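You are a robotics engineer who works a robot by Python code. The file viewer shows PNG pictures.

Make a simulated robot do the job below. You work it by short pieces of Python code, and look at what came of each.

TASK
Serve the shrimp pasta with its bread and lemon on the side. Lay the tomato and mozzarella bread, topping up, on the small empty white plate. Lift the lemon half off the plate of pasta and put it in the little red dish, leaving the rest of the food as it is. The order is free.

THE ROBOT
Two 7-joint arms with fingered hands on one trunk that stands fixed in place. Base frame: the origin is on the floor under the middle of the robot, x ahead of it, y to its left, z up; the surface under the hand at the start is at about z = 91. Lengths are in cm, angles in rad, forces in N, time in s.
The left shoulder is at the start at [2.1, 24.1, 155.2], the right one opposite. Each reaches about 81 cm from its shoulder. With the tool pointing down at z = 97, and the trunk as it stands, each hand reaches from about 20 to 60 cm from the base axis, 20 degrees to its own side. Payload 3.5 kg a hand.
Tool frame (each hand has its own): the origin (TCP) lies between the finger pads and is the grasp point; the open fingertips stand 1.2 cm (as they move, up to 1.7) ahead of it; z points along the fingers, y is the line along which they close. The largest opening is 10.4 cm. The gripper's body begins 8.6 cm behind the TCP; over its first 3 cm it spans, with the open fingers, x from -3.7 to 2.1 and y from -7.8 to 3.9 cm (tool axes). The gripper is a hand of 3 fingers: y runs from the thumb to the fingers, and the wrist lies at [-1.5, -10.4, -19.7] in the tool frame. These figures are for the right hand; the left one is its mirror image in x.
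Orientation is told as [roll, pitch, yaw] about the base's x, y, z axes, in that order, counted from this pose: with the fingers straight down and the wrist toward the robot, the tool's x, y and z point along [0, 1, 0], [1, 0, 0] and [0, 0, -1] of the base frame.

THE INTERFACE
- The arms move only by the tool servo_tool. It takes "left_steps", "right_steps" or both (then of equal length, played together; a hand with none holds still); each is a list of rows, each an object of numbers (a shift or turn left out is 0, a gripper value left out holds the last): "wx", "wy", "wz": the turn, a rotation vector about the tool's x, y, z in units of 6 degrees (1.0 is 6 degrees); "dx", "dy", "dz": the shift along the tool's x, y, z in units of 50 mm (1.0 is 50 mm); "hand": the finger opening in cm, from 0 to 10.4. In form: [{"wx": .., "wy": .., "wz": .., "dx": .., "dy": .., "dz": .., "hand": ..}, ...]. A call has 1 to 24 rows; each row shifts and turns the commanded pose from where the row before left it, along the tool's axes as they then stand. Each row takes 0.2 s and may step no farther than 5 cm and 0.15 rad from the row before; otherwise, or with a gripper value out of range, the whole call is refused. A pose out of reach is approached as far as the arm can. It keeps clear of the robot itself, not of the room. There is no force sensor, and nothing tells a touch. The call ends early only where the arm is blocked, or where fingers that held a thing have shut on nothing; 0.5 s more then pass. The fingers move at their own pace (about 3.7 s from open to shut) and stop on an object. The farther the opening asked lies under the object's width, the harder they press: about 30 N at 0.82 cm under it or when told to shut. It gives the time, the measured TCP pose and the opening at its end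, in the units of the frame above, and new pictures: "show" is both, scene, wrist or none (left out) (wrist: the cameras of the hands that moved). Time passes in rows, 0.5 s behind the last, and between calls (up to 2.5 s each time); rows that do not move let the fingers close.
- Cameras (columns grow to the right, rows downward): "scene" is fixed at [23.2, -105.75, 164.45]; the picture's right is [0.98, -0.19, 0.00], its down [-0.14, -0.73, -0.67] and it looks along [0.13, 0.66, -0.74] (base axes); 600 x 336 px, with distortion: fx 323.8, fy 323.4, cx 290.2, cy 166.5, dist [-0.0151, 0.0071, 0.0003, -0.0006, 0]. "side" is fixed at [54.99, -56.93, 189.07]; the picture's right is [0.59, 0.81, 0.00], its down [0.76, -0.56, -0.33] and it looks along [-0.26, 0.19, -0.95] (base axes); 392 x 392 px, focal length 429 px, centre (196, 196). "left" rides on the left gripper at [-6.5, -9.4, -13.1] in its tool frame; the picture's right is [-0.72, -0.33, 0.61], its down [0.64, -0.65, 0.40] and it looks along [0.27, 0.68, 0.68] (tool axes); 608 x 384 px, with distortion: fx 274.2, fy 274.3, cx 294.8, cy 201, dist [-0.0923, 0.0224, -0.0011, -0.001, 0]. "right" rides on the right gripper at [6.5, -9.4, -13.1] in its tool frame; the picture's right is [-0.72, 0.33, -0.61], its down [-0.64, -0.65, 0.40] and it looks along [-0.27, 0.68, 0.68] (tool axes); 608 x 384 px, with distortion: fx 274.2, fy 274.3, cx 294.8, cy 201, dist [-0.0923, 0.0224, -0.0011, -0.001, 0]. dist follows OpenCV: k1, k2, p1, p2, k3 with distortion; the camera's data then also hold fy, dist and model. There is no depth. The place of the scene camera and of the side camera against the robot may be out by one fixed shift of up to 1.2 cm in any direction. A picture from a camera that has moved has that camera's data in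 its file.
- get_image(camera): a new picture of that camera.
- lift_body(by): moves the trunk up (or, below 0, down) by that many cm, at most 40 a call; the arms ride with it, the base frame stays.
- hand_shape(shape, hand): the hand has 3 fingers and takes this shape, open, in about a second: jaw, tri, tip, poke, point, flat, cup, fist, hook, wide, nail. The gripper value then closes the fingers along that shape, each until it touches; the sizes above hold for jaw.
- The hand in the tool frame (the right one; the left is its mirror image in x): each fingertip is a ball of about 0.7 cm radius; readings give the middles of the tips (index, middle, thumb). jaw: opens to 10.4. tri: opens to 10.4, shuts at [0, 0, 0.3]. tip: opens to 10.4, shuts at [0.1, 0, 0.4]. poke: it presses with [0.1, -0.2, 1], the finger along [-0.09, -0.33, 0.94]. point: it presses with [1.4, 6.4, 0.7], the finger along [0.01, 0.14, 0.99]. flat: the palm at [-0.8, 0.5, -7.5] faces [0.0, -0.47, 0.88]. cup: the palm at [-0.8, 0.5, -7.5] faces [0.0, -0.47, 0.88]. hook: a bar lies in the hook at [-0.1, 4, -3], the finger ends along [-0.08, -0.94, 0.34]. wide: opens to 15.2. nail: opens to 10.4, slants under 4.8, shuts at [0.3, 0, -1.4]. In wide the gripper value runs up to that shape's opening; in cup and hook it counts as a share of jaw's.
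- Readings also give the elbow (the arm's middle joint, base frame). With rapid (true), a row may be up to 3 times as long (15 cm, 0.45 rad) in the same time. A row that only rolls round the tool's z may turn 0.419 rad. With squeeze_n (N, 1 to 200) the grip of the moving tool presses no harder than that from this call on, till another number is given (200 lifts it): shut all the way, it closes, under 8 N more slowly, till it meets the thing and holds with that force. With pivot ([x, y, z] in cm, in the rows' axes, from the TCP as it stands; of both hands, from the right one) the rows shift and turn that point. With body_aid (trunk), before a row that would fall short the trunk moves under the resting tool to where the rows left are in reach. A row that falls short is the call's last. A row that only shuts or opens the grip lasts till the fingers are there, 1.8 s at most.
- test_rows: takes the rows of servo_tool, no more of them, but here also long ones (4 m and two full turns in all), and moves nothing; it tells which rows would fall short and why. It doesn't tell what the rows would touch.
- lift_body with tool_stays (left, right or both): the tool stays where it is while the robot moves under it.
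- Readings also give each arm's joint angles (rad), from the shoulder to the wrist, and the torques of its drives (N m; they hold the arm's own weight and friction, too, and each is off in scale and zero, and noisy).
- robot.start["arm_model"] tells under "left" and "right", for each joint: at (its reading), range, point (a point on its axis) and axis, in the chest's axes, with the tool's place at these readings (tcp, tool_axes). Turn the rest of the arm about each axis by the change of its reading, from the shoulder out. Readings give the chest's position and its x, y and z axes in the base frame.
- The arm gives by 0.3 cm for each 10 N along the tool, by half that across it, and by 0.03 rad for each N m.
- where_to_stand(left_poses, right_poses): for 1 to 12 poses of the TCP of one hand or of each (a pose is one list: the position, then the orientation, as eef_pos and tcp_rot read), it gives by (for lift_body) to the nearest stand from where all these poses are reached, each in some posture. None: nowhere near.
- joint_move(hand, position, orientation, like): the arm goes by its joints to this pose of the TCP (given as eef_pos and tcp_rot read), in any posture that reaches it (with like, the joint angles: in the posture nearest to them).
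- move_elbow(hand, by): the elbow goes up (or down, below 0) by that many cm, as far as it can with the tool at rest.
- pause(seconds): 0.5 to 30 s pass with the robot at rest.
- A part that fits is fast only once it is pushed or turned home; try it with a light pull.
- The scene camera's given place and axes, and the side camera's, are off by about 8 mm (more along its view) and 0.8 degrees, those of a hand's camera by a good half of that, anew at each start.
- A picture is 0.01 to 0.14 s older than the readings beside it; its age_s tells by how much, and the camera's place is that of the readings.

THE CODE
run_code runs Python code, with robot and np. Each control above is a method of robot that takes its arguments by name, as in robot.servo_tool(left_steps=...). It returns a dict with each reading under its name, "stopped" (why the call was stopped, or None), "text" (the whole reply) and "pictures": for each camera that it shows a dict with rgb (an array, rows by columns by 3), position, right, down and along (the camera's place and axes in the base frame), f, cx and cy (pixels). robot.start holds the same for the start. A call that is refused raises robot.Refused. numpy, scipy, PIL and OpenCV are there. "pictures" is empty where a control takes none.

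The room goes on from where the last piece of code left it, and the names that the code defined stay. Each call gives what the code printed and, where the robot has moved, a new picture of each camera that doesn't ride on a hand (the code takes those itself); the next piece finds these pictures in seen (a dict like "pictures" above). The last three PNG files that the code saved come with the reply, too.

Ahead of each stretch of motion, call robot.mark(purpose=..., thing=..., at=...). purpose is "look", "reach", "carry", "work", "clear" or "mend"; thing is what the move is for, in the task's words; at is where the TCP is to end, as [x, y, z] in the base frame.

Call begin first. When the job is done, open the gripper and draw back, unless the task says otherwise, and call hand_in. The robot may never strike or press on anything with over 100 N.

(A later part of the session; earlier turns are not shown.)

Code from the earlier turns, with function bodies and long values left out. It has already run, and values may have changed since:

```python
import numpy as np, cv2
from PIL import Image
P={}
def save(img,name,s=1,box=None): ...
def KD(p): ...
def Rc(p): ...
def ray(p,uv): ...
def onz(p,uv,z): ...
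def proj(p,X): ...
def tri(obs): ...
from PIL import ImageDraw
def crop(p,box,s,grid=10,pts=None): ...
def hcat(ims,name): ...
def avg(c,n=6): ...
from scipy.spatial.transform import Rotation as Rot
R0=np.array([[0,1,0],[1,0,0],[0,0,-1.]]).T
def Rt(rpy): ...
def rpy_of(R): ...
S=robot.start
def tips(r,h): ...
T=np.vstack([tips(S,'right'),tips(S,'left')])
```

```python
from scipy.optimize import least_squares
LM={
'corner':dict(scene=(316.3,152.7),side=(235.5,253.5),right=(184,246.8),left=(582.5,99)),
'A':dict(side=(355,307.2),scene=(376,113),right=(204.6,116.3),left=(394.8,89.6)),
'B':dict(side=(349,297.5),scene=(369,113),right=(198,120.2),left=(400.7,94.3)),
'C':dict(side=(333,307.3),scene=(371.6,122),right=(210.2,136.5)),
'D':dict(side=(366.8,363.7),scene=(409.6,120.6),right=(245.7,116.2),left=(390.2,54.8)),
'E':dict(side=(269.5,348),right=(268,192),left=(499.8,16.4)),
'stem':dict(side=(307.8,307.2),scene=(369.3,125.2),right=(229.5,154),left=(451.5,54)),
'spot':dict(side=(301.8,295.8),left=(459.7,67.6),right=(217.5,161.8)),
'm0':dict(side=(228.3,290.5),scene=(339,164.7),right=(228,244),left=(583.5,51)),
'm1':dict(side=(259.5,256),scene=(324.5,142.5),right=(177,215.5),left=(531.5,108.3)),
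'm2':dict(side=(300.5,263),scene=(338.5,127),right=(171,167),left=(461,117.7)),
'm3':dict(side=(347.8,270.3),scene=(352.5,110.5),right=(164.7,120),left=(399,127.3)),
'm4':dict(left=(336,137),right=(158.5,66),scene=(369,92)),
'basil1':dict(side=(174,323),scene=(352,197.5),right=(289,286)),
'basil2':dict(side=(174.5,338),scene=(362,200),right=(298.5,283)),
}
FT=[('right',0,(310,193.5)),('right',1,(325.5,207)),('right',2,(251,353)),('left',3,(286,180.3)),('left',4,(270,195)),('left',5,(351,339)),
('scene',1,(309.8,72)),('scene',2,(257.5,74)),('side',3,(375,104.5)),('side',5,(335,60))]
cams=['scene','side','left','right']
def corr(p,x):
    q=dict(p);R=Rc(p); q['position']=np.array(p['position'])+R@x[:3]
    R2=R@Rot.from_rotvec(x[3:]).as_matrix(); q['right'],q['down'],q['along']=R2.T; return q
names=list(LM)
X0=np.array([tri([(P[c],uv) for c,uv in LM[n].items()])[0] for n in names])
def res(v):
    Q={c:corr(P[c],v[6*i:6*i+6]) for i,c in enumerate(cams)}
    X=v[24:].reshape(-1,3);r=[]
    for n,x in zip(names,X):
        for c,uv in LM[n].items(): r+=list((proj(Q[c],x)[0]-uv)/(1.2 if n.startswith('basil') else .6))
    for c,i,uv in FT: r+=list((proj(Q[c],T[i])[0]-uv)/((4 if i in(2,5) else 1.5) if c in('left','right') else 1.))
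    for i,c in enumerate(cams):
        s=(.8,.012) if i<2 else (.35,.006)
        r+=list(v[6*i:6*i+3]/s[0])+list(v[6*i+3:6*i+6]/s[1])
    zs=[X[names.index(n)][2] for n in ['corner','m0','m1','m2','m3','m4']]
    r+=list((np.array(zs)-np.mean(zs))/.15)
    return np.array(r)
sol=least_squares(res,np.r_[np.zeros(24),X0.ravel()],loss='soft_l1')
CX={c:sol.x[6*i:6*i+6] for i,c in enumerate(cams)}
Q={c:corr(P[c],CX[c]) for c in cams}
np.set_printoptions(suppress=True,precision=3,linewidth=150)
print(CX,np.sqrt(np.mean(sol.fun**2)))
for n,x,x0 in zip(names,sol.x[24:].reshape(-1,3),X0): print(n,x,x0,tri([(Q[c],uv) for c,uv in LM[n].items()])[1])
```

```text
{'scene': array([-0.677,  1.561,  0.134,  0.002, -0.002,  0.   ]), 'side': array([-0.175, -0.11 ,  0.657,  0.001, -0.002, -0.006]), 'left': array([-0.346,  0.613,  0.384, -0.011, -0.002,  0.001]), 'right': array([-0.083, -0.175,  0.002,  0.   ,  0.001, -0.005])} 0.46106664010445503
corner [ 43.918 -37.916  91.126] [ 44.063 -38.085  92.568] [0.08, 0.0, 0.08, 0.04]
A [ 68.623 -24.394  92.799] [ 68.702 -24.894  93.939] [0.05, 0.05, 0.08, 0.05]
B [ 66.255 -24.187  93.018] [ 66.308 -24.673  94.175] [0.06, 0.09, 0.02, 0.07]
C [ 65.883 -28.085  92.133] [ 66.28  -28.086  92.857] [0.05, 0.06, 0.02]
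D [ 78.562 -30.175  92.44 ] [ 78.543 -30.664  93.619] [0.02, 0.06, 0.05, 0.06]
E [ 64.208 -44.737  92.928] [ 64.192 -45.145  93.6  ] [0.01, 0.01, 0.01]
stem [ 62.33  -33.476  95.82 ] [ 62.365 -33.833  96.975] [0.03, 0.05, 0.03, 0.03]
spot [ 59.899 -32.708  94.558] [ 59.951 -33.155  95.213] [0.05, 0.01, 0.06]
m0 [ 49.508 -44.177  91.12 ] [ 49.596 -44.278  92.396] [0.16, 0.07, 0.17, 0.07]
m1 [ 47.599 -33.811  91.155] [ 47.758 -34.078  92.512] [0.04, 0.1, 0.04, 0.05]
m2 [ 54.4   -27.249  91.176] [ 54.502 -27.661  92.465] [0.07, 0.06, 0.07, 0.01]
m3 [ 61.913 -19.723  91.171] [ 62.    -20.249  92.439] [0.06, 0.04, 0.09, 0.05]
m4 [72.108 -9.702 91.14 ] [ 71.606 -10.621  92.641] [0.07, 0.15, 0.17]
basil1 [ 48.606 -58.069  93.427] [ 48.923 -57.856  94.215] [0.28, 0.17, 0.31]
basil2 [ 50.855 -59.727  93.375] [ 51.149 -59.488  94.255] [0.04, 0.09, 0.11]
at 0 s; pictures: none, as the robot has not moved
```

```python
def px(box,s,pts,off=0): return [((x-off)/s+box[0]-.5,y/s+box[1]-.5) for x,y in pts]
sil={
'left':px((425,35),10,[(305,172),(360,175),(420,192),(465,225),(488,275),(478,315),(430,365),(360,410),(290,438),(230,448),(185,435),(167,385),(170,335),(195,280),(225,222),(265,185)]),
'right':px((190,130),10,[(960,206),(1020,212),(1065,238),(1087,285),(1093,340),(1080,400),(1055,435),(1020,448),(970,430),(915,385),(875,330),(861,280),(875,240),(915,215)],650),
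'scene':px((345,105),13,[(290,250),(335,260),(365,295),(383,345),(380,400),(355,432),(315,442),(260,425),(215,395),(190,350),(198,305),(235,266)]),
'side':px((275,275),10,[(940,196),(1000,210),(1045,255),(1060,315),(1045,375),(1005,420),(945,438),(880,423),(835,378),(819,315),(835,255),(880,210)],650)}
def lemon_pts(v,n=48,m=14):
    c=v[:3];R=Rot.from_rotvec([v[3],v[4],0]).as_matrix();r,h,e=v[5:8]
    t=np.linspace(0,1,m)**.7;rr=r*np.clip(1-t**e,0,1)**(1/2)
    a=np.linspace(0,2*np.pi,n,endpoint=False)
    pts=np.array([[q*np.cos(b),q*np.sin(b),h*u] for q,u in zip(rr,t) for b in a])
    return c+pts@R.T
from scipy.spatial import ConvexHull
def hull_d(uv,pts):
    H=ConvexHull(uv).equations
    return (np.array(pts)@H[:,:2].T+H[:,2]).max(1)
def rl(v):
    L=lemon_pts(v);r=[]
    for c in sil: r+=list(hull_d(proj(Q[c],L),sil[c]))
    r+=list((L[-1]-[62.33,-33.476,95.82])*5)
    return r
s=least_squares(rl,[61.5,-33.7,92.8,0,.2,2.8,3,2]); LV=s.x
print(LV,np.std(s.fun),Rot.from_rotvec([LV[3],LV[4],0]).apply([0,0,1]))
def circ(c,r,n=90):
    a=np.linspace(0,2*np.pi,n,endpoint=False);return np.array(c)+np.c_[r*np.cos(a),r*np.sin(a),0*a]
def fitc(obs,v0):
    s=least_squares(lambda v:np.concatenate([hull_d(proj(p,circ(v[:3],v[3])),pts) for p,pts in obs]),v0);return s.x,np.std(s.fun)
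bs=(235,95);bd=(50,185);br=(90,90)
dish=fitc([(Q['scene'],px(bs,6,[(333,208),(390,222),(420,265),(395,308),(333,324),(275,308),(247,265),(275,224)])),
 (Q['side'],px(bd,4,[(735,46),(775,68),(796,118),(775,172),(718,194),(662,172),(642,120)])),
 (Q['right'],px(br,5,[(255,722),(370,760),(430,870),(380,990),(245,1046),(120,1000),(73,885),(130,770)]))],[33,-44,95,4])
print('dish',dish)
plate=fitc([(Q['scene'],px(bs,6,[(295,606),(450,655),(536,815),(470,962),(295,1024),(120,962),(52,815),(130,660)])),
 (Q['side'],px(bd,4,[(235,147),(355,195),(405,312),(350,450),(215,505),(95,455),(47,338),(100,205)]))],[30,-70,93,10])
print('plate',plate)
pp=fitc([(Q['scene'],px(bs,6,[(697,205),(745,110),(910,64),(1100,115),(1230,270),(1170,372),(1010,414),(830,372),(730,290)])),
 (Q['right'],px(br,5,[(478,190),(520,75),(660,21),(850,85),(990,240),(1037,410),(985,530),(865,570),(680,515),(530,355)])),
 (Q['side'],px(bd,4,[(835,620),(900,450),(1080,377),(1250,440),(1360,590)]))],[70,-35,93,15])
print('pasta plate',pp)
for z in [91,92.5]:
  print(z,'bread side',[onz(Q['side'],uv,z)[:2] for uv in px(bd,4,[(457,735),(592,760),(602,735),(598,640),(595,520),(560,487),(520,480),(480,500),(468,550),(467,610),(458,660)])])
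  print(z,'bread scene',[onz(Q['scene'],uv,z)[:2] for uv in px(bs,6,[(625,615),(645,650),(700,678),(760,702),(820,730),(875,742),(890,715),(942,630)])])
print('moz',tri([(Q['side'],(186,316.5)),(Q['scene'],(350,188.3)),(Q['right'],(279,277))]),tri([(Q['side'],(186,338.5)),(Q['scene'],(365,194.3)),(Q['right'],(297,271))]),tri([(Q['side'],(185,358.5)),(Q['scene'],(379.7,199.3)),(Q['right'],(310,265))]))
print('corners',tri([(Q['side'],(197.5,374.5)),(Q['scene'],(391.5,199.5)),(Q['right'],(311,252.5))]),tri([(Q['side'],(164,367.5)),(Q['scene'],(382.3,213.5))]))
hcat([crop(Q['scene'],(330,172,400,228),10),crop(Q['side'],(150,295,215,385),8)],'a.png')
crop(Q['right'],(250,240,330,310),10).save('b.png')
L=lemon_pts(LV,24,5)
hcat([crop(Q['left'],(435,45,480,90),8,pts=L),crop(Q['right'],(200,140,245,185),8,pts=L),crop(Q['scene'],(350,115,385,150),10,pts=L),crop(Q['side'],(285,285,330,330),8,pts=L)],'c.png')
```

```text
[ 61.824 -33.392  92.846   0.056   0.206   2.636   2.928   1.336] 0.35059853250424416 [ 0.204 -0.055  0.977]
dish (array([ 36.287, -34.583,  95.604,  -4.43 ]), np.float64(0.42515007664635335))
plate (array([ 28.959, -63.259,  92.244,  10.134]), np.float64(0.39742161139701426))
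pasta plate (array([ 70.796, -35.096,  92.991,  14.169]), np.float64(0.39468945324655))
91 bread side [array([ 54.442, -65.134]), array([ 59.609, -60.075]), array([ 58.93, -58.93]), array([ 54.971, -56.314]), array([ 49.838, -52.786]), array([ 47.28 , -53.318]), array([ 45.677, -54.892]), array([ 45.262, -57.296]), array([ 47.054, -59.335]), array([ 49.586, -61.146]), array([ 51.398, -62.98 ])]
91 bread scene [array([ 45.896, -55.778]), array([ 46.215, -57.877]), array([ 48.194, -59.851]), array([ 50.419, -61.619]), array([ 52.526, -63.554]), array([ 54.682, -64.619]), array([ 55.872, -63.404]), array([ 60.015, -59.437])]
92.5 bread side [array([ 54.445, -65.007]), array([ 59.533, -60.026]), array([ 58.864, -58.898]), array([ 54.966, -56.322]), array([ 49.912, -52.849]), array([ 47.393, -53.373]), array([ 45.815, -54.923]), array([ 45.406, -57.29 ]), array([ 47.171, -59.297]), array([ 49.664, -61.081]), array([ 51.447, -62.886])]
92.5 bread scene [array([ 45.407, -56.834]), array([ 45.719, -58.889]), array([ 47.657, -60.823]), array([ 49.836, -62.554]), array([ 51.9  , -64.448]), array([ 54.011, -65.492]), array([ 55.176, -64.301]), array([ 59.233, -60.416])]
moz (array([ 48.932, -55.227,  93.56 ]), [0.17, 0.09, 0.14]) (array([ 52.382, -58.033,  93.725]), [0.19, 0.16, 0.16]) (array([ 55.538, -60.436,  93.796]), [0.17, 0.13, 0.12])
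corners (array([ 59.419, -60.263,  92.463]), [0.26, 0.16, 0.2]) (array([ 54.446, -64.848,  93.633]), [0.1, 0.1])
at 0 s; pictures: a.png, b.png, c.png
```

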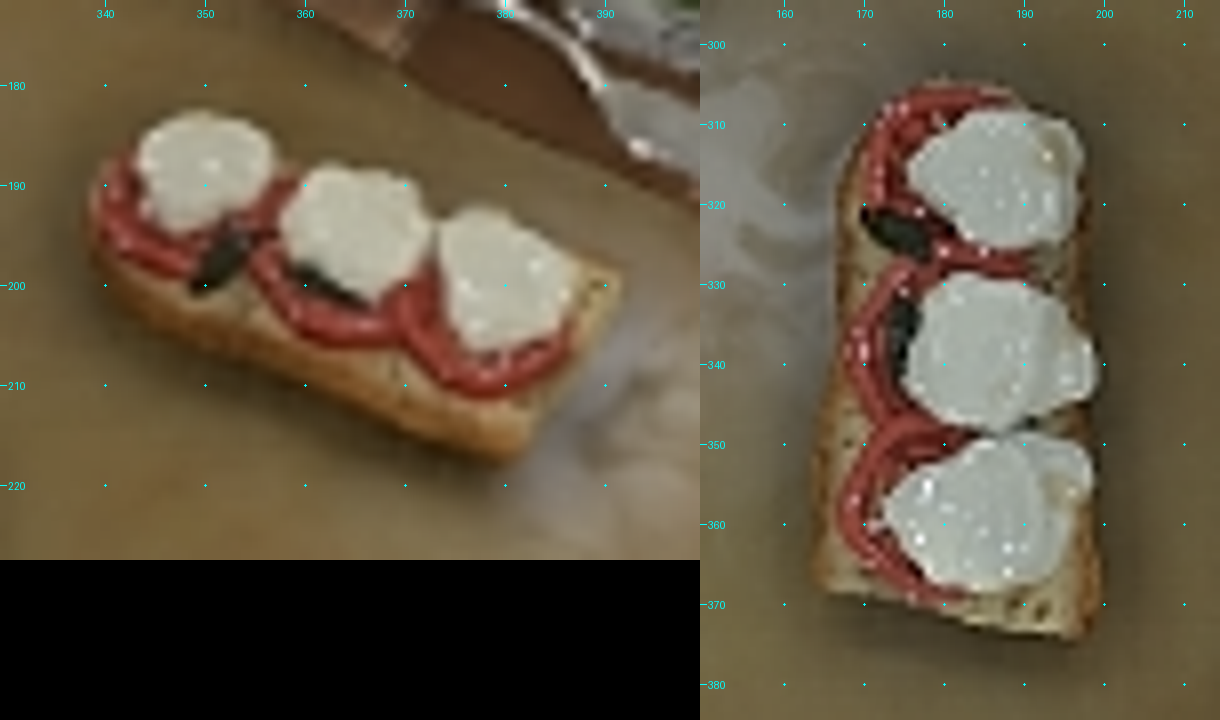

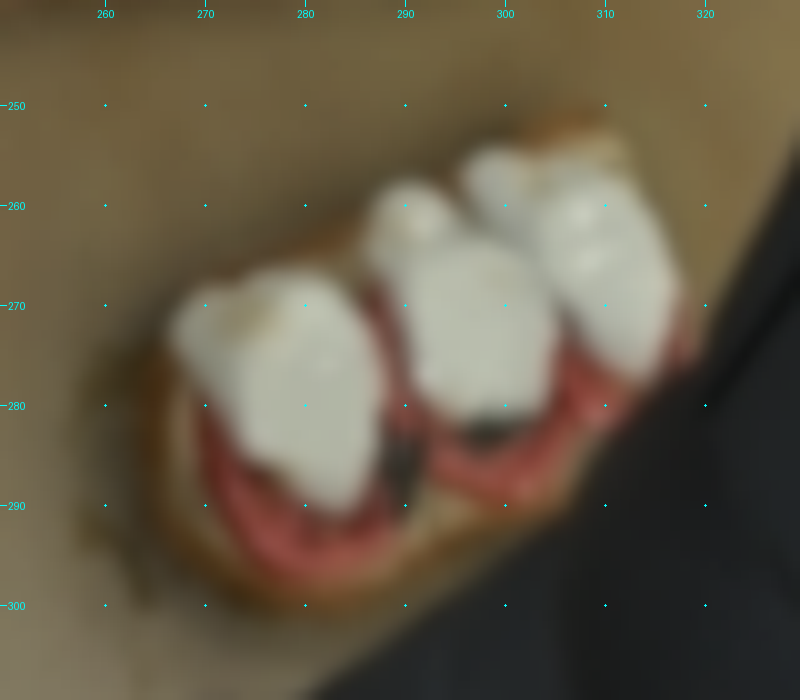

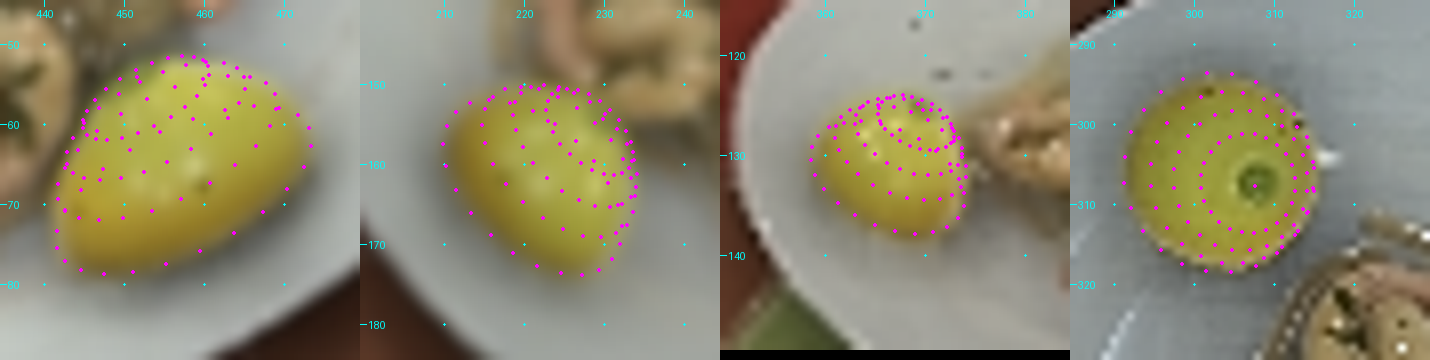

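```python
print('edge',[onz(Q['side'],uv,91)[:2] for uv in [(63,173),(200,192),(391,221),(0,380)]],[onz(Q['scene'],uv,91)[:2] for uv in [(179,238),(320,100)]])
inner=fitc([(Q['side'],px(bd,4,[(786,125),(765,168),(718,186),(668,165),(650,120)])),
 (Q['right'],px(br,5,[(255,740),(360,773),(415,870),(368,980),(245,1028),(135,988),(93,885),(145,783)])),(Q['scene'],px(bs,6,[(413,266),(333,315),(255,266)]))],[36,-34,95,4])
print('inner',inner)
for z in (91.3,91.6,92):
  print(z,[np.round(np.linalg.norm(onz(Q['right'],uv,z)[:2]-[36.29,-34.58]),2) for uv in px(br,5,[(100,860),(140,812),(240,780)])],[np.round(np.linalg.norm(onz(Q['side'],uv,z)[:2]-[36.29,-34.58]),2) for uv in [(230,203.5),(240,209),(244.5,218)]])
def wts(p,rpy):
    r=robot.where_to_stand(right_poses=[list(map(float,p))+list(map(float,rpy))]);return r['text']
d=np.deg2rad
for y in (53,-127): print('bread',y,wts([52,-58.6,92.3],[0,0,d(y)]))
for y in (0,20,53,-127): print('plate',y,wts([29,-63.3,93],[0,0,d(y)]))
for y in (80,65,-50,-60,-75,-100): print('lemon',y,wts([61.8,-33.4,94],[0,0,d(y)]))
for y in (80,0,-60): print('dish',y,wts([36.3,-34.6,95],[0,0,d(y)]))
hcat([crop(Q['right'],(95,225,185,310),8),crop(Q['scene'],(268,122,312,165),14)],'a.png')
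```

```text
edge [array([  3.27, -59.97]), array([ 26.962, -35.657]), array([59.249, -3.418]), array([ 36.223, -94.222])] [array([  2.687, -60.461]), array([ 52.174, -11.058])]
inner (array([ 36.243, -34.622,  95.674,   3.957]), np.float64(0.5573122239035576))
91.3 [np.float64(3.74), np.float64(3.82), np.float64(3.93)] [np.float64(3.99), np.float64(4.04), np.float64(4.14)]
91.6 [np.float64(3.74), np.float64(3.78), np.float64(3.84)] [np.float64(3.89), np.float64(3.95), np.float64(4.1)]
92 [np.float64(3.74), np.float64(3.73), np.float64(3.72)] [np.float64(3.75), np.float64(3.84), np.float64(4.05)]
bread 53 by: None
bread -127 by: -60.0
plate 0 by: -30.0
plate 20 by: -40.0
plate 53 by: -40.0
plate -127 by: -30.0
lemon 80 by: -60.0
lemon 65 by: -60.0
lemon -50 by: -40.0
lemon -60 by: -40.0
lemon -75 by: -50.0
lemon -100 by: -60.0
dish 80 by: -20.0
dish 0 by: -10.0
dish -60 by: -10.0
at 0 s; pictures: scene, side, a.png
```

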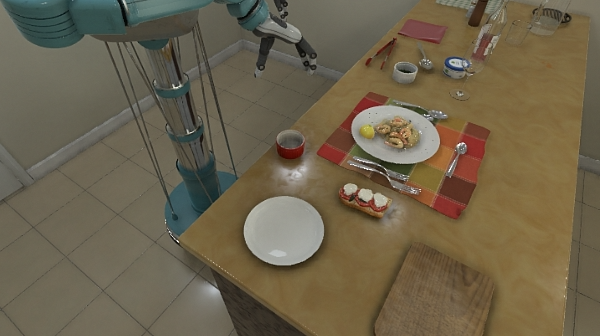

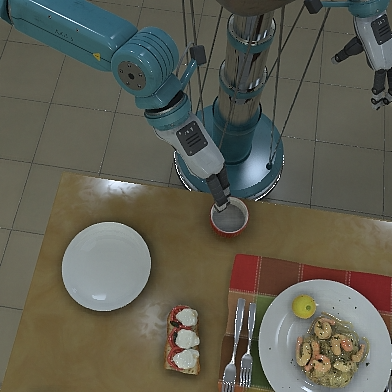

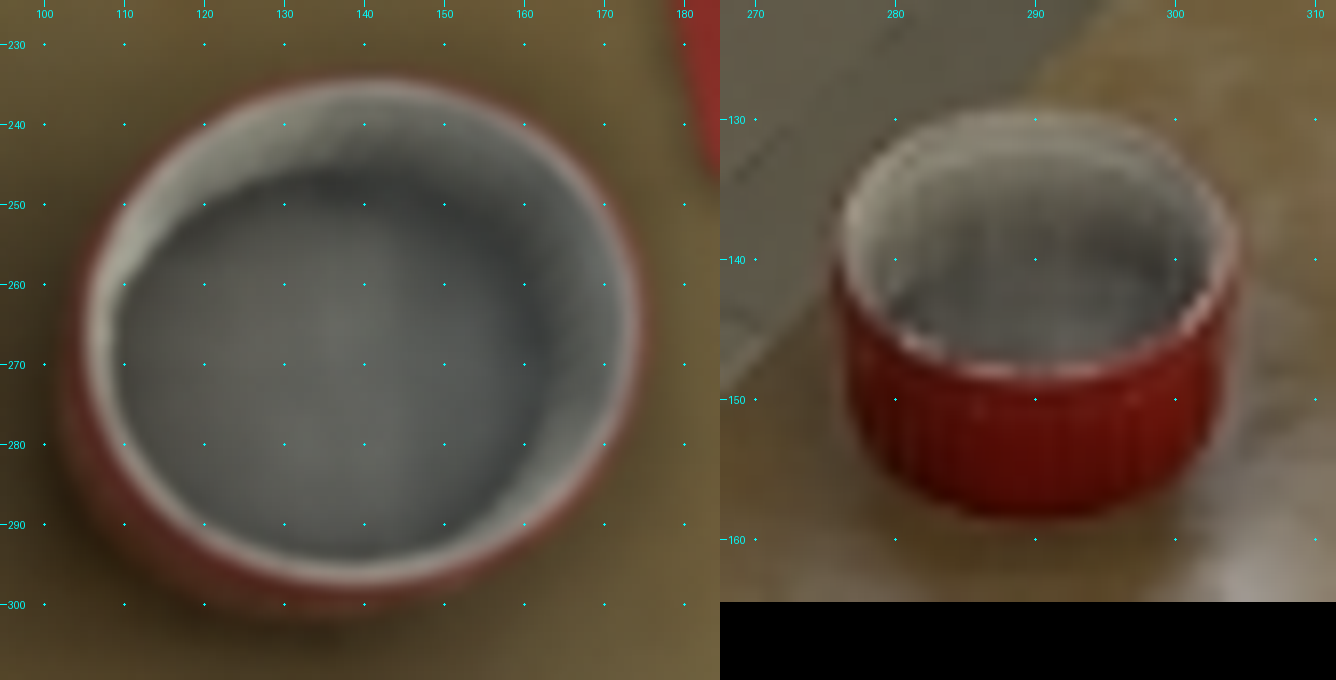

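```python
AM=S['arm_model']['right']
def fk(q,AM=AM):
    R=np.eye(3);t=np.zeros(3);pts=[]
    for a,p,ax,qq in zip(AM['at'],AM['point'],AM['axis'],q):
        p=np.array(p);pts.append(R@p+t)
        Ri=Rot.from_rotvec(np.array(ax)/np.linalg.norm(ax)*(qq-a)).as_matrix()
        t=R@(p-Ri@p)+t;R=R@Ri
    return R@np.array(AM['tcp'])+t,R@np.array(AM['tool_axes']).T,np.array(pts)
rng=np.array(AM['range'])
def ik(p,R,cp,cR=np.eye(3),q0=None):
    q0=np.array(AM['at'] if q0 is None else q0)
    pl=cR.T@(np.array(p)-cp);Rl=cR.T@R
    def f(q):
        a,b,_=fk(q);return np.r_[a-pl,20*Rot.from_matrix(b@Rl.T).as_rotvec(),.1*(q-q0)]
    s=least_squares(f,np.clip(q0,rng[:,0]+1e-3,rng[:,1]-1e-3),bounds=(rng[:,0],rng[:,1]))
    return s.x,np.linalg.norm(s.fun[:6]),cR@fk(s.x)[2][3]+cp
def rows_of(p0,R0_,poses,hands=None):
    rows=[];p=np.array(p0,float);R=R0_
    for i,(p1,R1) in enumerate(poses):
        dd=R.T@(np.array(p1)-p)/5;w=Rot.from_matrix(R.T@R1).as_rotvec()/np.deg2rad(6)
        row=dict(dx=dd[0],dy=dd[1],dz=dd[2],wx=w[0],wy=w[1],wz=w[2]);row={k:float(v) for k,v in row.items()}
        if hands is not None and hands[i] is not None: row['hand']=float(hands[i])
        rows.append(row);p=np.array(p1,float);R=R1
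    return rows
def Ro(yaw,ty=0,tx=0): return Rt([0,0,d(yaw)])@Rot.from_rotvec([0,d(ty),0]).as_matrix()@Rot.from_rotvec([d(tx),0,0]).as_matrix()
p0=np.array(S['right_eef_pos']);Rs=Rt(S['right_tcp_rot'])
def test(p,R): return robot.test_rows(right_steps=rows_of(p0,Rs,[(p,R)]))['text']
for nm,p,R in [('dish',[36.3,-34.6,95],Ro(0)),('plate',[29,-63.3,93],Ro(0)),('bread25',[52,-58.6,92.3],Ro(53,-25)),('bread15',[52,-58.6,92.3],Ro(53,-15)),('bread0',[52,-58.6,92.3],Ro(53,0)),('lem80',[61.8,-33.4,94],Ro(80,0)),('lem80t',[61.8,-33.4,94],Ro(80,-20)),('lem-60',[61.8,-33.4,94],Ro(-60,0))]:
    print(nm,R[:,2],'wrist',p+R@[-1.5,-10.4,-19.7],test(p,R),wts(p,rpy_of(R)))
```

```text
dish [ 0.  0. -1.] wrist [ 25.9 -36.1 114.7] every row is in reach
right fingertips at the last pose, as now bent (base frame): [[42.1, -34.0, 94.6], [42.2, -35.7, 94.5], [30.4, -34.6, 94.7]] by: -10.0
plate [ 0.  0. -1.] wrist [ 18.6 -64.8 112.7] right hand would fall short: row 1 (row 1: the arm is stretched; short by 3.2 cm and 0.0 rad; the last pose is in reach with the trunk moved by -15.0 cm; with body_aid the robot looks for a place from which the rows are in reach)
right fingertips at the last pose, as now bent (base frame): [[34.8, -62.7, 92.7], [34.9, -64.4, 92.6], [23.1, -63.3, 92.8]] by: -30.0
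bread25 [ 0.338 -0.254 -0.906] wrist [ 40.178 -62.713 110.788] right hand would fall short: row 1 (row 1: the arm is stretched; short by 11.6 cm and 0.297 rad; the last pose is in reach with the trunk moved by -30.0 cm; with body_aid the robot looks for a place from which the rows are in reach)
right fingertips at the last pose, as now bent (base frame): [[55.1, -53.8, 91.7], [56.5, -54.6, 92.4], [48.5, -63.4, 92.1]] by: -50.0
bread15 [ 0.207 -0.156 -0.966] wrist [ 42.826 -64.709 111.717] right hand would fall short: row 1 (row 1: the arm is stretched; short by 13.0 cm and 0.314 rad; the last pose is in reach with the trunk moved by -40.0 cm; with body_aid the robot looks for a place from which the rows are in reach)
right fingertips at the last pose, as now bent (base frame): [[55.1, -53.7, 91.8], [56.5, -54.6, 92.1], [48.5, -63.4, 92.1]] by: -50.0
bread0 [ 0.  0. -1.] wrist [ 46.939 -67.809 112.   ] right hand would fall short: row 1 (row 1: the arm is stretched; short by 15.5 cm and 0.367 rad; the last pose is in reach with the trunk moved by -40.0 cm; with body_aid the robot looks for a place from which the rows are in reach)
right fingertips at the last pose, as now bent (base frame): [[55.0, -53.7, 91.9], [56.4, -54.6, 91.8], [48.4, -63.4, 92.1]] by: None
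lem80 [ 0.  0. -1.] wrist [ 61.471 -43.902 113.7  ] right hand would fall short: row 1 (row 1: the arm is stretched; short by 14.7 cm and 0.489 rad; the last pose is in reach with the trunk moved by -50.0 cm; with body_aid the robot looks for a place from which the rows are in reach)
right fingertips at the last pose, as now bent (base frame): [[62.2, -27.6, 93.6], [63.9, -27.8, 93.5], [60.8, -39.3, 93.7]] by: -60.0
lem80t [ 0.337 -0.059 -0.94 ] wrist [ 54.747 -42.717 113.025] right hand would fall short: row 1 (row 1: the arm is stretched; short by 11.2 cm and 0.384 rad; the last pose is in reach with the trunk moved by -30.0 cm; with body_aid the robot looks for a place from which the rows are in reach)
right fingertips at the last pose, as now bent (base frame): [[62.3, -27.7, 93.4], [64.0, -27.8, 93.9], [60.8, -39.3, 93.7]] by: -60.0
lem-60 [ 0.  0. -1.] wrist [ 55.301 -25.143 113.7  ] right hand would fall short: row 1 (row 1: the arm is stretched; short by 8.3 cm and 0.227 rad; the last pose is in reach with the trunk moved by -25.0 cm; with body_aid the robot looks for a place from which the rows are in reach)
right fingertips at the last pose, as now bent (base frame): [[65.2, -38.2, 93.6], [63.8, -39.1, 93.5], [58.8, -28.3, 93.7]] by: -40.0
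at 0 s; pictures: scene, side
```

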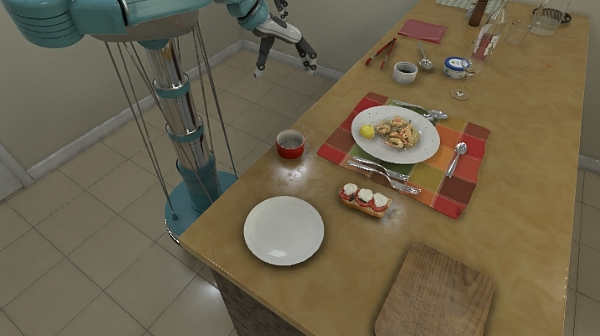

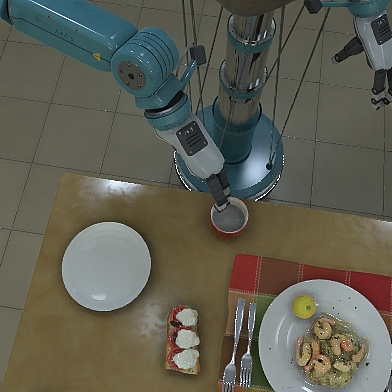

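```python
import re
def by(p,R):
    t=test(p,R)
    if t.startswith('every'): return 0
    m=re.search(r'trunk moved by (-?[\d.]+)',t); return float(m.group(1)) if m else t[:200]
R=Ro(0)
for wz in (113,):
  for wx in (46,50,53,55,57,59,61,63,65,68,71,74,77,80):
    p=np.array([wx,-24,wz])-R@[-1.5,-10.4,-19.7]; print(wz,wx,by(p,R))
for ty in (0,-10,-15,-20,-25):
    print(ty,[ (z,by([52,-58.6,z],Ro(53,ty))) for z in (92,100)],[(y,by([61.8,-33.4,94],Ro(y,ty))) for y in (60,70,80)])
for ty in (10,0,-10):
    print(ty,[(y,by([61.8,-33.4,94],Ro(y,ty,tx))) for y,tx in ((-60,-9),(-75,-6),(-90,-3),(-100,0))])
print(Ro(-60,10,-9))
```

```text
113 46 -10.0
113 50 -20.0
113 53 -25.0
113 55 -25.0
113 57 -30.0
113 59 -35.0
113 61 -40.0
113 63 -45.0
113 65 -50.0
113 68 -45.0
113 71 -55.0
113 74 right hand would fall short: row 1 (row 1: the arm is stretched; short by 26.8 cm and 0.0 rad; no clear posture reaches the last pose from here; with body_aid the robot looks for a place from which th
113 77 right hand would fall short: row 1 (row 1: the arm is stretched; short by 29.5 cm and 0.0 rad; no clear posture reaches the last pose from here; with body_aid the robot looks for a place from which th
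113 80 right hand would fall short: row 1 (row 1: the arm is stretched; short by 32.1 cm and 0.0 rad; no clear posture reaches the last pose from here; with body_aid the robot looks for a place from which th
0 [(92, -45.0), (100, -45.0)] [(60, -40.0), (70, -45.0), (80, -50.0)]
-10 [(92, -45.0), (100, -30.0)] [(60, -30.0), (70, -35.0), (80, -40.0)]
-15 [(92, -40.0), (100, -25.0)] [(60, -30.0), (70, -30.0), (80, -35.0)]
-20 [(92, -35.0), (100, -30.0)] [(60, -25.0), (70, -30.0), (80, -30.0)]
-25 [(92, -30.0), (100, -25.0)] [(60, -25.0), (70, -25.0), (80, -30.0)]
10 [(-60, -20.0), (-75, -25.0), (-90, -30.0), (-100, -35.0)]
0 [(-60, -25.0), (-75, -30.0), (-90, -35.0), (-100, -40.0)]
-10 [(-60, -30.0), (-75, -35.0), (-90, -45.0), (-100, -50.0)]
[[ 0.853  0.47   0.227]
 [ 0.492 -0.869 -0.05 ]
 [ 0.174  0.154 -0.973]]
at 0 s; pictures: scene, side
```

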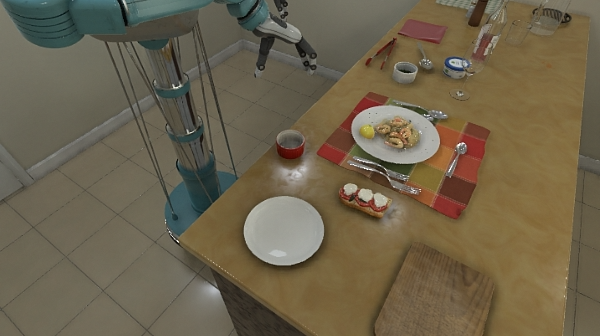

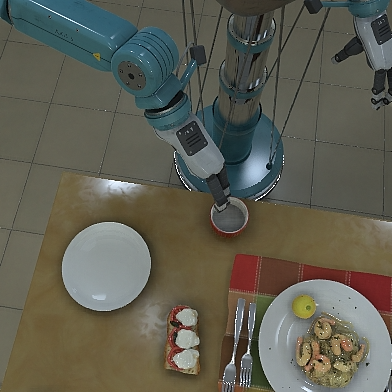

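```python
from scipy.interpolate import PchipInterpolator
last=S
def cur(): return np.array(last['right_eef_pos']),Rt(last['right_tcp_rot'])
CMD=[p0.copy(),Rs.copy()]
def path(keys,start=None):
    # keys: (row index, position, rotation); smooth, at rest at both ends
    ps,Rs_=start or CMD
    ts=[-1,0]+[k[0] for k in keys]+[keys[-1][0]+1]
    V=[np.r_[ps,0,0,0]]*2+[np.r_[k[1],Rot.from_matrix(k[2]@Rs_.T).as_rotvec()] for k in keys];V.append(V[-1])
    f=PchipInterpolator(ts,np.array(V))
    return [(f(t)[:3],Rot.from_rotvec(f(t)[3:]).as_matrix()@Rs_) for t in range(1,keys[-1][0]+1)]
def chk(rows):
    print('max step',max(5*np.linalg.norm([r['dx'],r['dy'],r['dz']]) for r in rows),max(d(6)*np.linalg.norm([r['wx'],r['wy'],r['wz']]) for r in rows))
    t=robot.test_rows(right_steps=rows)['text'];print(t);return t.startswith('every')
def rep(r):
    for k in ['stopped','time','right_eef_pos','right_tcp_rot','right_width','right_fingertips','right_joint angles','right_joint torques','right_elbow','left_eef_pos','left_elbow','chest position','chest axes']: print(k,r.get(k))
def go(poses,hands=None,**kw):
    global last
    rows=rows_of(CMD[0],CMD[1],poses,hands)
    if not chk(rows): print('NOT MOVED');return None
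    last=robot.servo_tool(right_steps=rows,**kw)
    CMD[0],CMD[1]=np.array(poses[-1][0]),poses[-1][1]
    rep(last);p,R=cur();print('err',p-CMD[0],Rot.from_matrix(R@CMD[1].T).as_rotvec());return last
RB=Ro(53,-15)
for cz,cx in ((155,0),(135,0),(115,3)): print(ik([46,-54,112],RB,np.array([cx,0,cz])))
robot.mark(purpose='reach',thing='tomato and mozzarella bread',at=[52,-58.6,92.3])
go(path([(10,[46,-54,112],RB)]))
```

```text
(array([ 0.443,  0.735,  0.117,  0.83 ,  1.246, -1.233, -1.703]), np.float64(0.005680250975634302), array([ 14.08 , -44.515, 136.208]))
(array([-1.152,  1.771,  0.914,  1.26 ,  2.306, -0.908, -1.424]), np.float64(0.0052203603041528065), array([ 10.224, -53.157, 136.733]))
(array([-0.652,  1.796,  0.994,  1.221,  2.094, -1.419, -1.131]), np.float64(0.0035423066953053643), array([ 11.759, -52.913, 121.254]))
max step 3.1380143028354834 0.14177535918029738
every row is in reach
right fingertips at the last pose, as now bent (base frame): [[49.1, -49.1, 111.5], [50.5, -50.0, 111.8], [42.5, -58.8, 111.8]]
stopped None
time 2.6
right_eef_pos [46.1, -53.86, 112.14]
right_tcp_rot [-0.26, 0.003, 0.927]
right_width 10.37
right_fingertips [[0.58, 5.81, 0.36], [-1.15, 5.9, 0.39], [0.05, -5.93, 0.2]]
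right_joint angles [0.48, 0.909, -0.335, 0.82, 1.656, -1.045, -1.684]
right_joint torques [5.71, 13.24, 4.62, 1.7, 0.56, 0.23, 0.11]
right_elbow [13.21, -47.48, 139.2]
left_eef_pos [34.27, -4.97, 119.61]
left_elbow [12.46, 18.82, 127.02]
chest position [-0.02, 0.13, 155.09]
chest axes [[1.0, 0.0, -0.0024], [0.0, 1.0, 0.0], [0.0024, 0.0, 1.0]]
err [0.1  0.14 0.14] [-0.001  0.003  0.002]
at 3 s; pictures: scene, side
```

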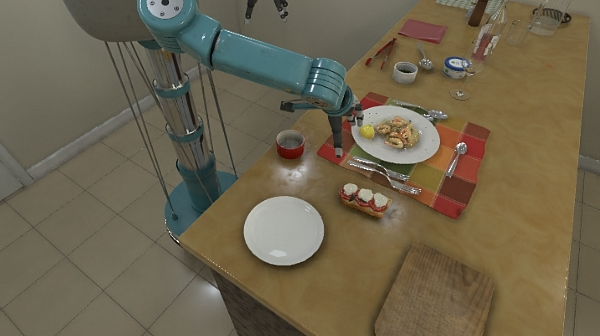

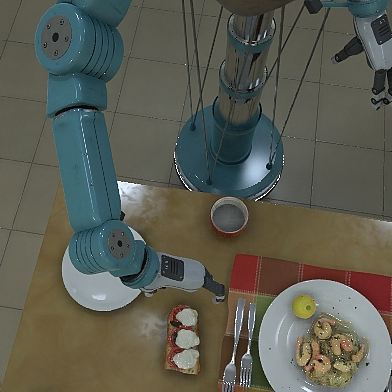

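```python
H1=avg('right',4);S1=avg('scene',4);D1=avg('side',4);r1=last
save(H1['rgb'],'a.png',2)
robot.mark(purpose='reach',thing='tomato and mozzarella bread',at=[52,-58.6,92.3])
last=robot.lift_body(by=-40,tool_stays='right');print(last['text'])
```

```text
time: 9.0
left_eef_pos: [34.35, -5.03, 79.07]
left_tcp_rot: [0.006, 0.017, 0.0]
left_width: 10.35
left_shape: jaw
left_fingertips: [[-0.62, 5.78, 0.33], [1.12, 5.89, 0.44], [0.0, -5.93, 0.24]]
left_joint angles: [0.511, -0.01, -1.229, 2.023, -0.3, -1.92, 1.107]
left_joint torques: [5.07, -4.96, 1.44, 5.3, -0.55, 0.23, 0.08]
left_elbow: [19.02, 21.12, 86.88]
right_eef_pos: [46.09, -53.87, 112.18]
right_tcp_rot: [-0.26, 0.002, 0.927]
right_width: 10.37
right_shape: jaw
right_fingertips: [[0.58, 5.81, 0.36], [-1.15, 5.9, 0.39], [0.05, -5.93, 0.2]]
right_joint angles: [1.246, 1.311, -0.25, 1.342, 1.655, -1.791, -0.991]
right_joint torques: [4.82, 7.55, 5.42, 0.87, 0.45, 0.48, 0.02]
right_elbow: [17.09, -52.96, 113.44]
trunk travel left (down, up): [-24.6, 50.8]
chest position: [6.3, 0.02, 115.21]
chest axes: [[0.9846, 0.0, -0.1746], [0.0, 1.0, 0.0], [0.1746, 0.0, 0.9846]]
at 9 s; pictures: scene, side, a.png
```

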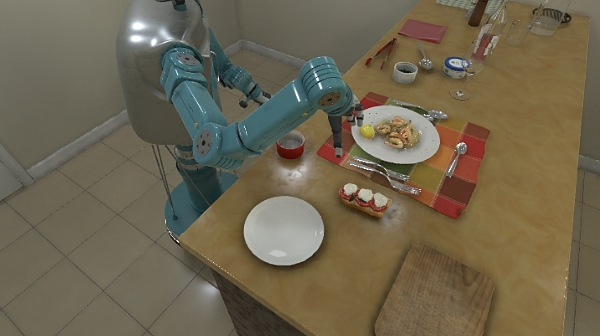

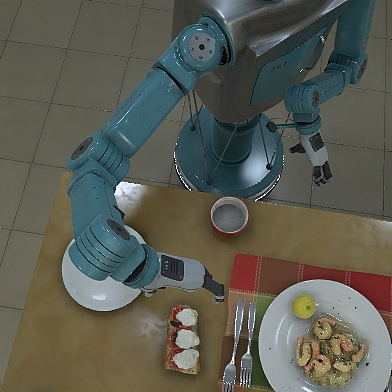

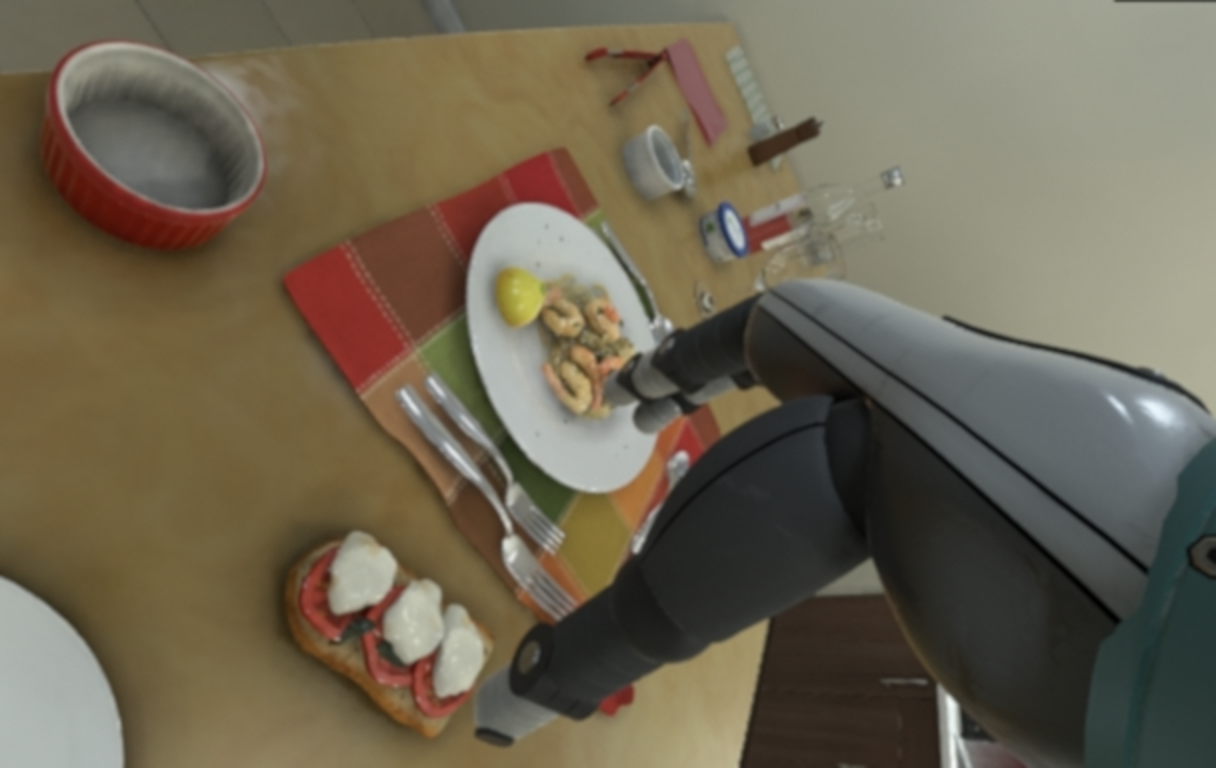

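```python
H1c=corr(H1,CX['right'])
XL=sol.x[24:].reshape(-1,3)
ov=np.vstack([XL,circ(dish[0][:3],4.43,24),circ(plate[0][:3],10.13,60),lemon_pts(LV,16,2)])
crop(H1c,(10,10,330,240),4,pts=ov).save('a.png')
bo=np.array([onz(Q['side'],uv,92.5) for uv in px(bd,4,[(457,735),(592,760),(602,735),(598,640),(595,520),(560,487),(520,480),(480,500),(468,550),(467,610),(458,660)])])
crop(H1c,(0,250,270,384),5,pts=np.vstack([ov,bo])).save('b.png')
T1=tips(r1,'right')
hcat([crop(corr(S1,CX['scene']),(310,85,380,170),9,pts=T1),crop(corr(D1,CX['side']),(135,250,235,320),8,pts=T1)],'c.png')
```

```text
at 9 s; pictures: a.png, b.png, c.png
```

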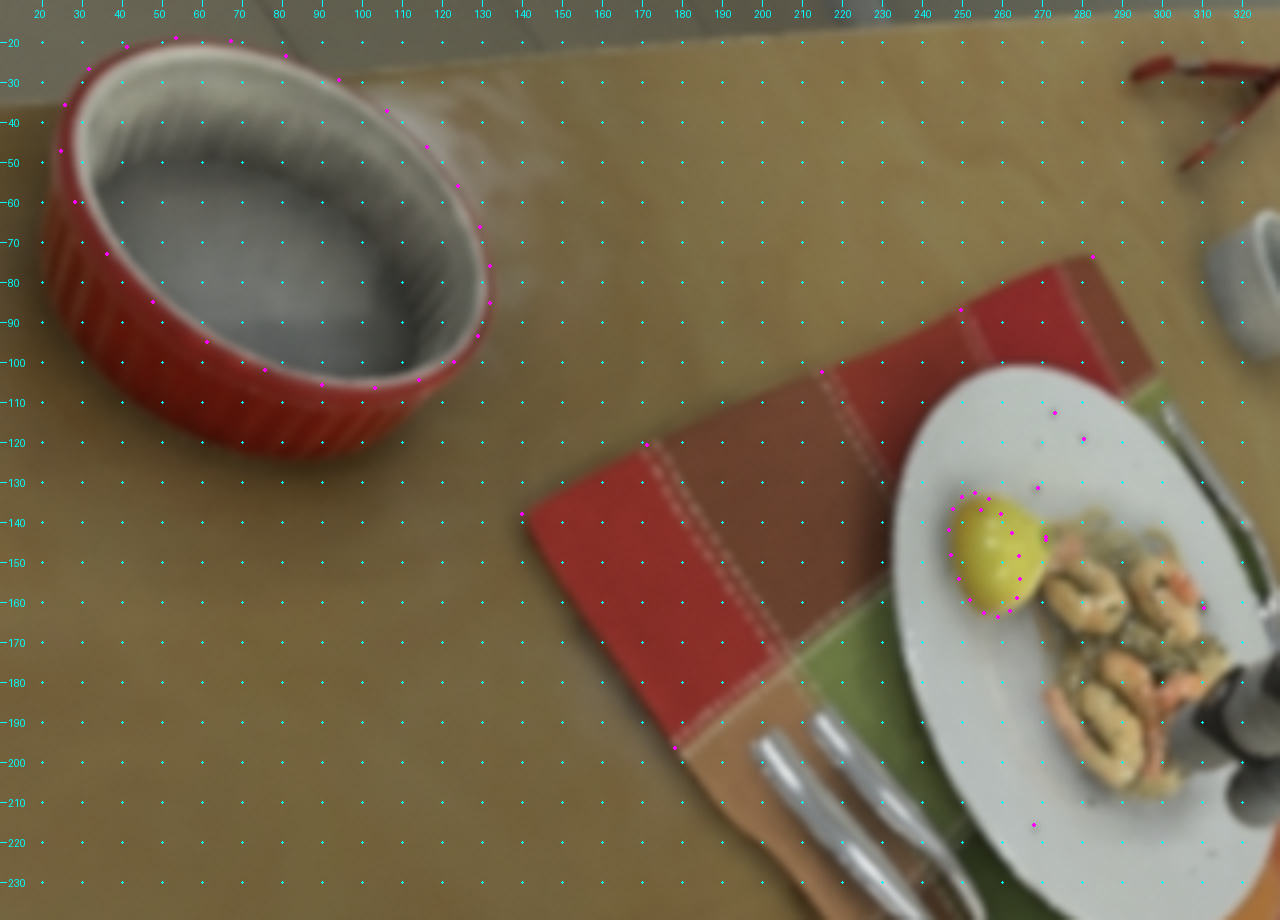

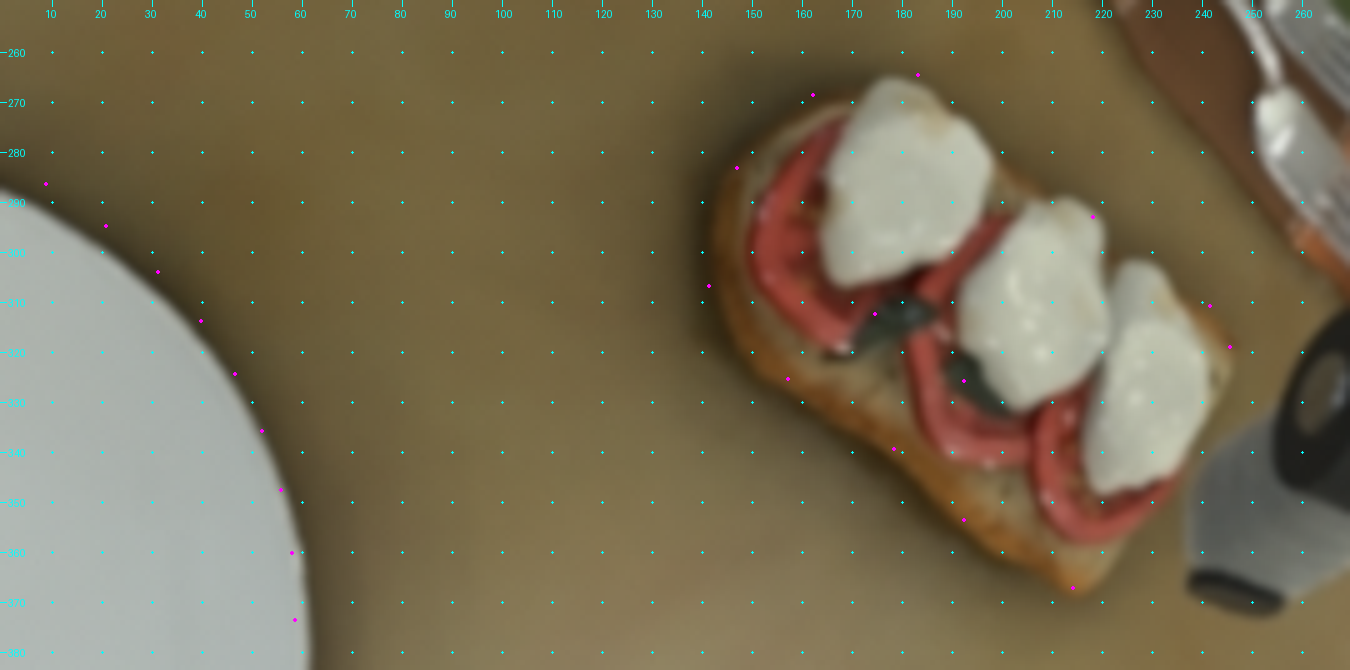

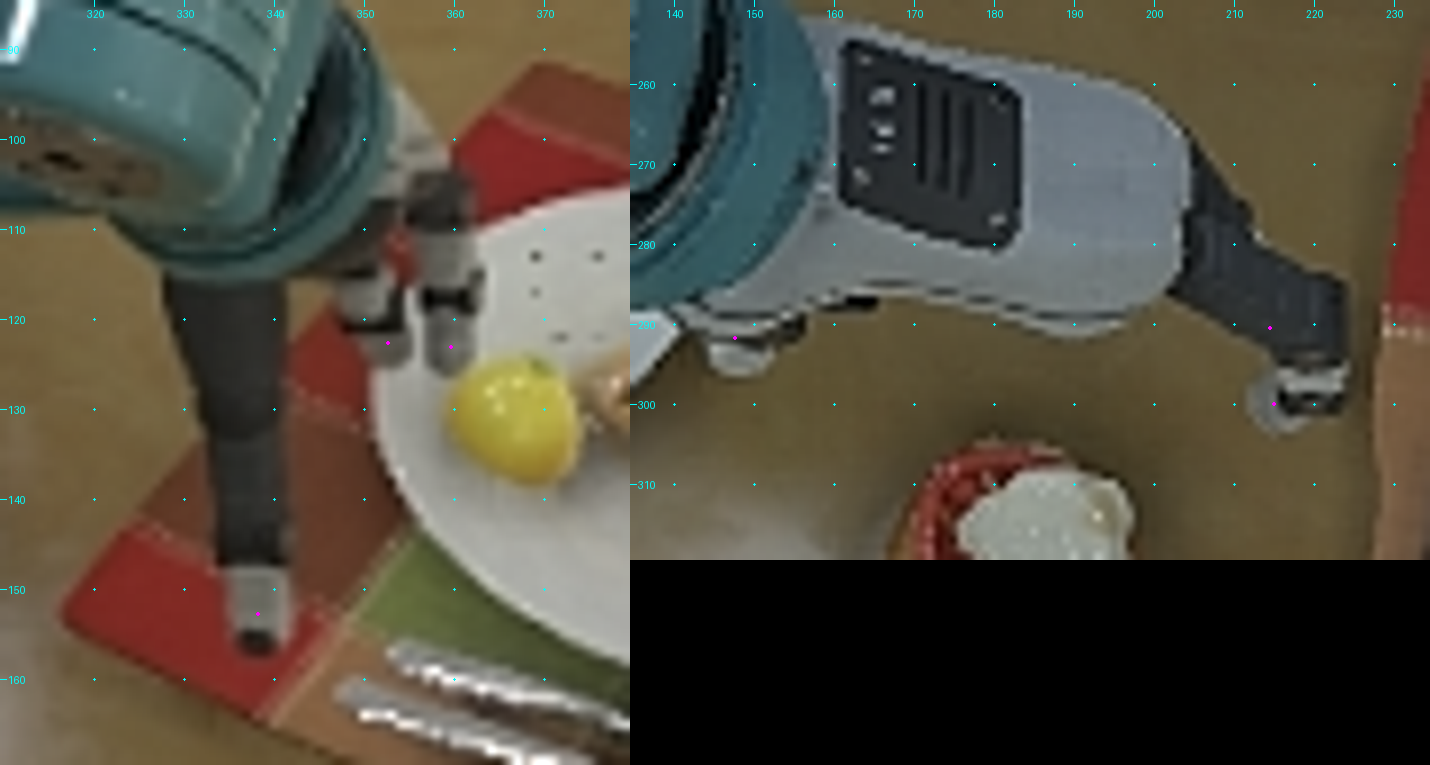

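```python
RB=Ro(52,-8)
GB=np.array([52.05,-58.75,92.45])
robot.mark(purpose='reach',thing='tomato and mozzarella bread',at=GB.tolist())
ps=path([(7,GB+[-.2,.15,5.5],RB),(13,GB,RB)])
go(ps,[8.8]*len(ps))
H2=corr(avg('right',3),CX['right']);S2=corr(avg('scene',3),CX['scene']);D2=corr(avg('side',3),CX['side'])
T2=tips(last,'right');print(T2)
crop(H2,(0,0,608,384),2,grid=0,pts=T2).save('a.png')
hcat([crop(S2,(320,150,410,235),8,pts=T2),crop(D2,(135,285,235,385),7,pts=T2)],'b.png')
```

```text
max step 3.107586126235122 0.02626550204382942
every row is in reach
right fingertips at the last pose, as now bent (base frame): [[55.2, -53.9, 92.1], [56.6, -54.9, 92.3], [48.5, -63.5, 92.3]]
stopped None
time 11.9
right_eef_pos [52.11, -58.86, 92.57]
right_tcp_rot [-0.139, 0.0, 0.904]
right_width 8.82
right_fingertips [[0.57, 5.09, 0.42], [-1.1, 5.06, 0.35], [0.01, -5.17, 0.35]]
right_joint angles [1.114, 1.066, -0.332, 0.785, 1.503, -1.566, -1.429]
right_joint torques [6.35, 9.09, 4.62, 2.1, 0.76, 0.21, 0.03]
right_elbow [22.19, -50.2, 107.92]
left_eef_pos [34.32, -5.03, 79.05]
left_elbow [18.96, 21.15, 86.8]
chest position [6.29, 0.02, 115.22]
chest axes [[0.9847, 0.0, -0.1744], [0.0, 1.0, 0.0], [0.1744, 0.0, 0.9847]]
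err [ 0.06 -0.11  0.12] [ 0.     0.    -0.004]
[[ 54.86  -54.547  92.075]
 [ 56.134 -55.588  92.376]
 [ 48.943 -62.946  92.222]]
at 12 s; pictures: scene, side, a.png, b.png
```

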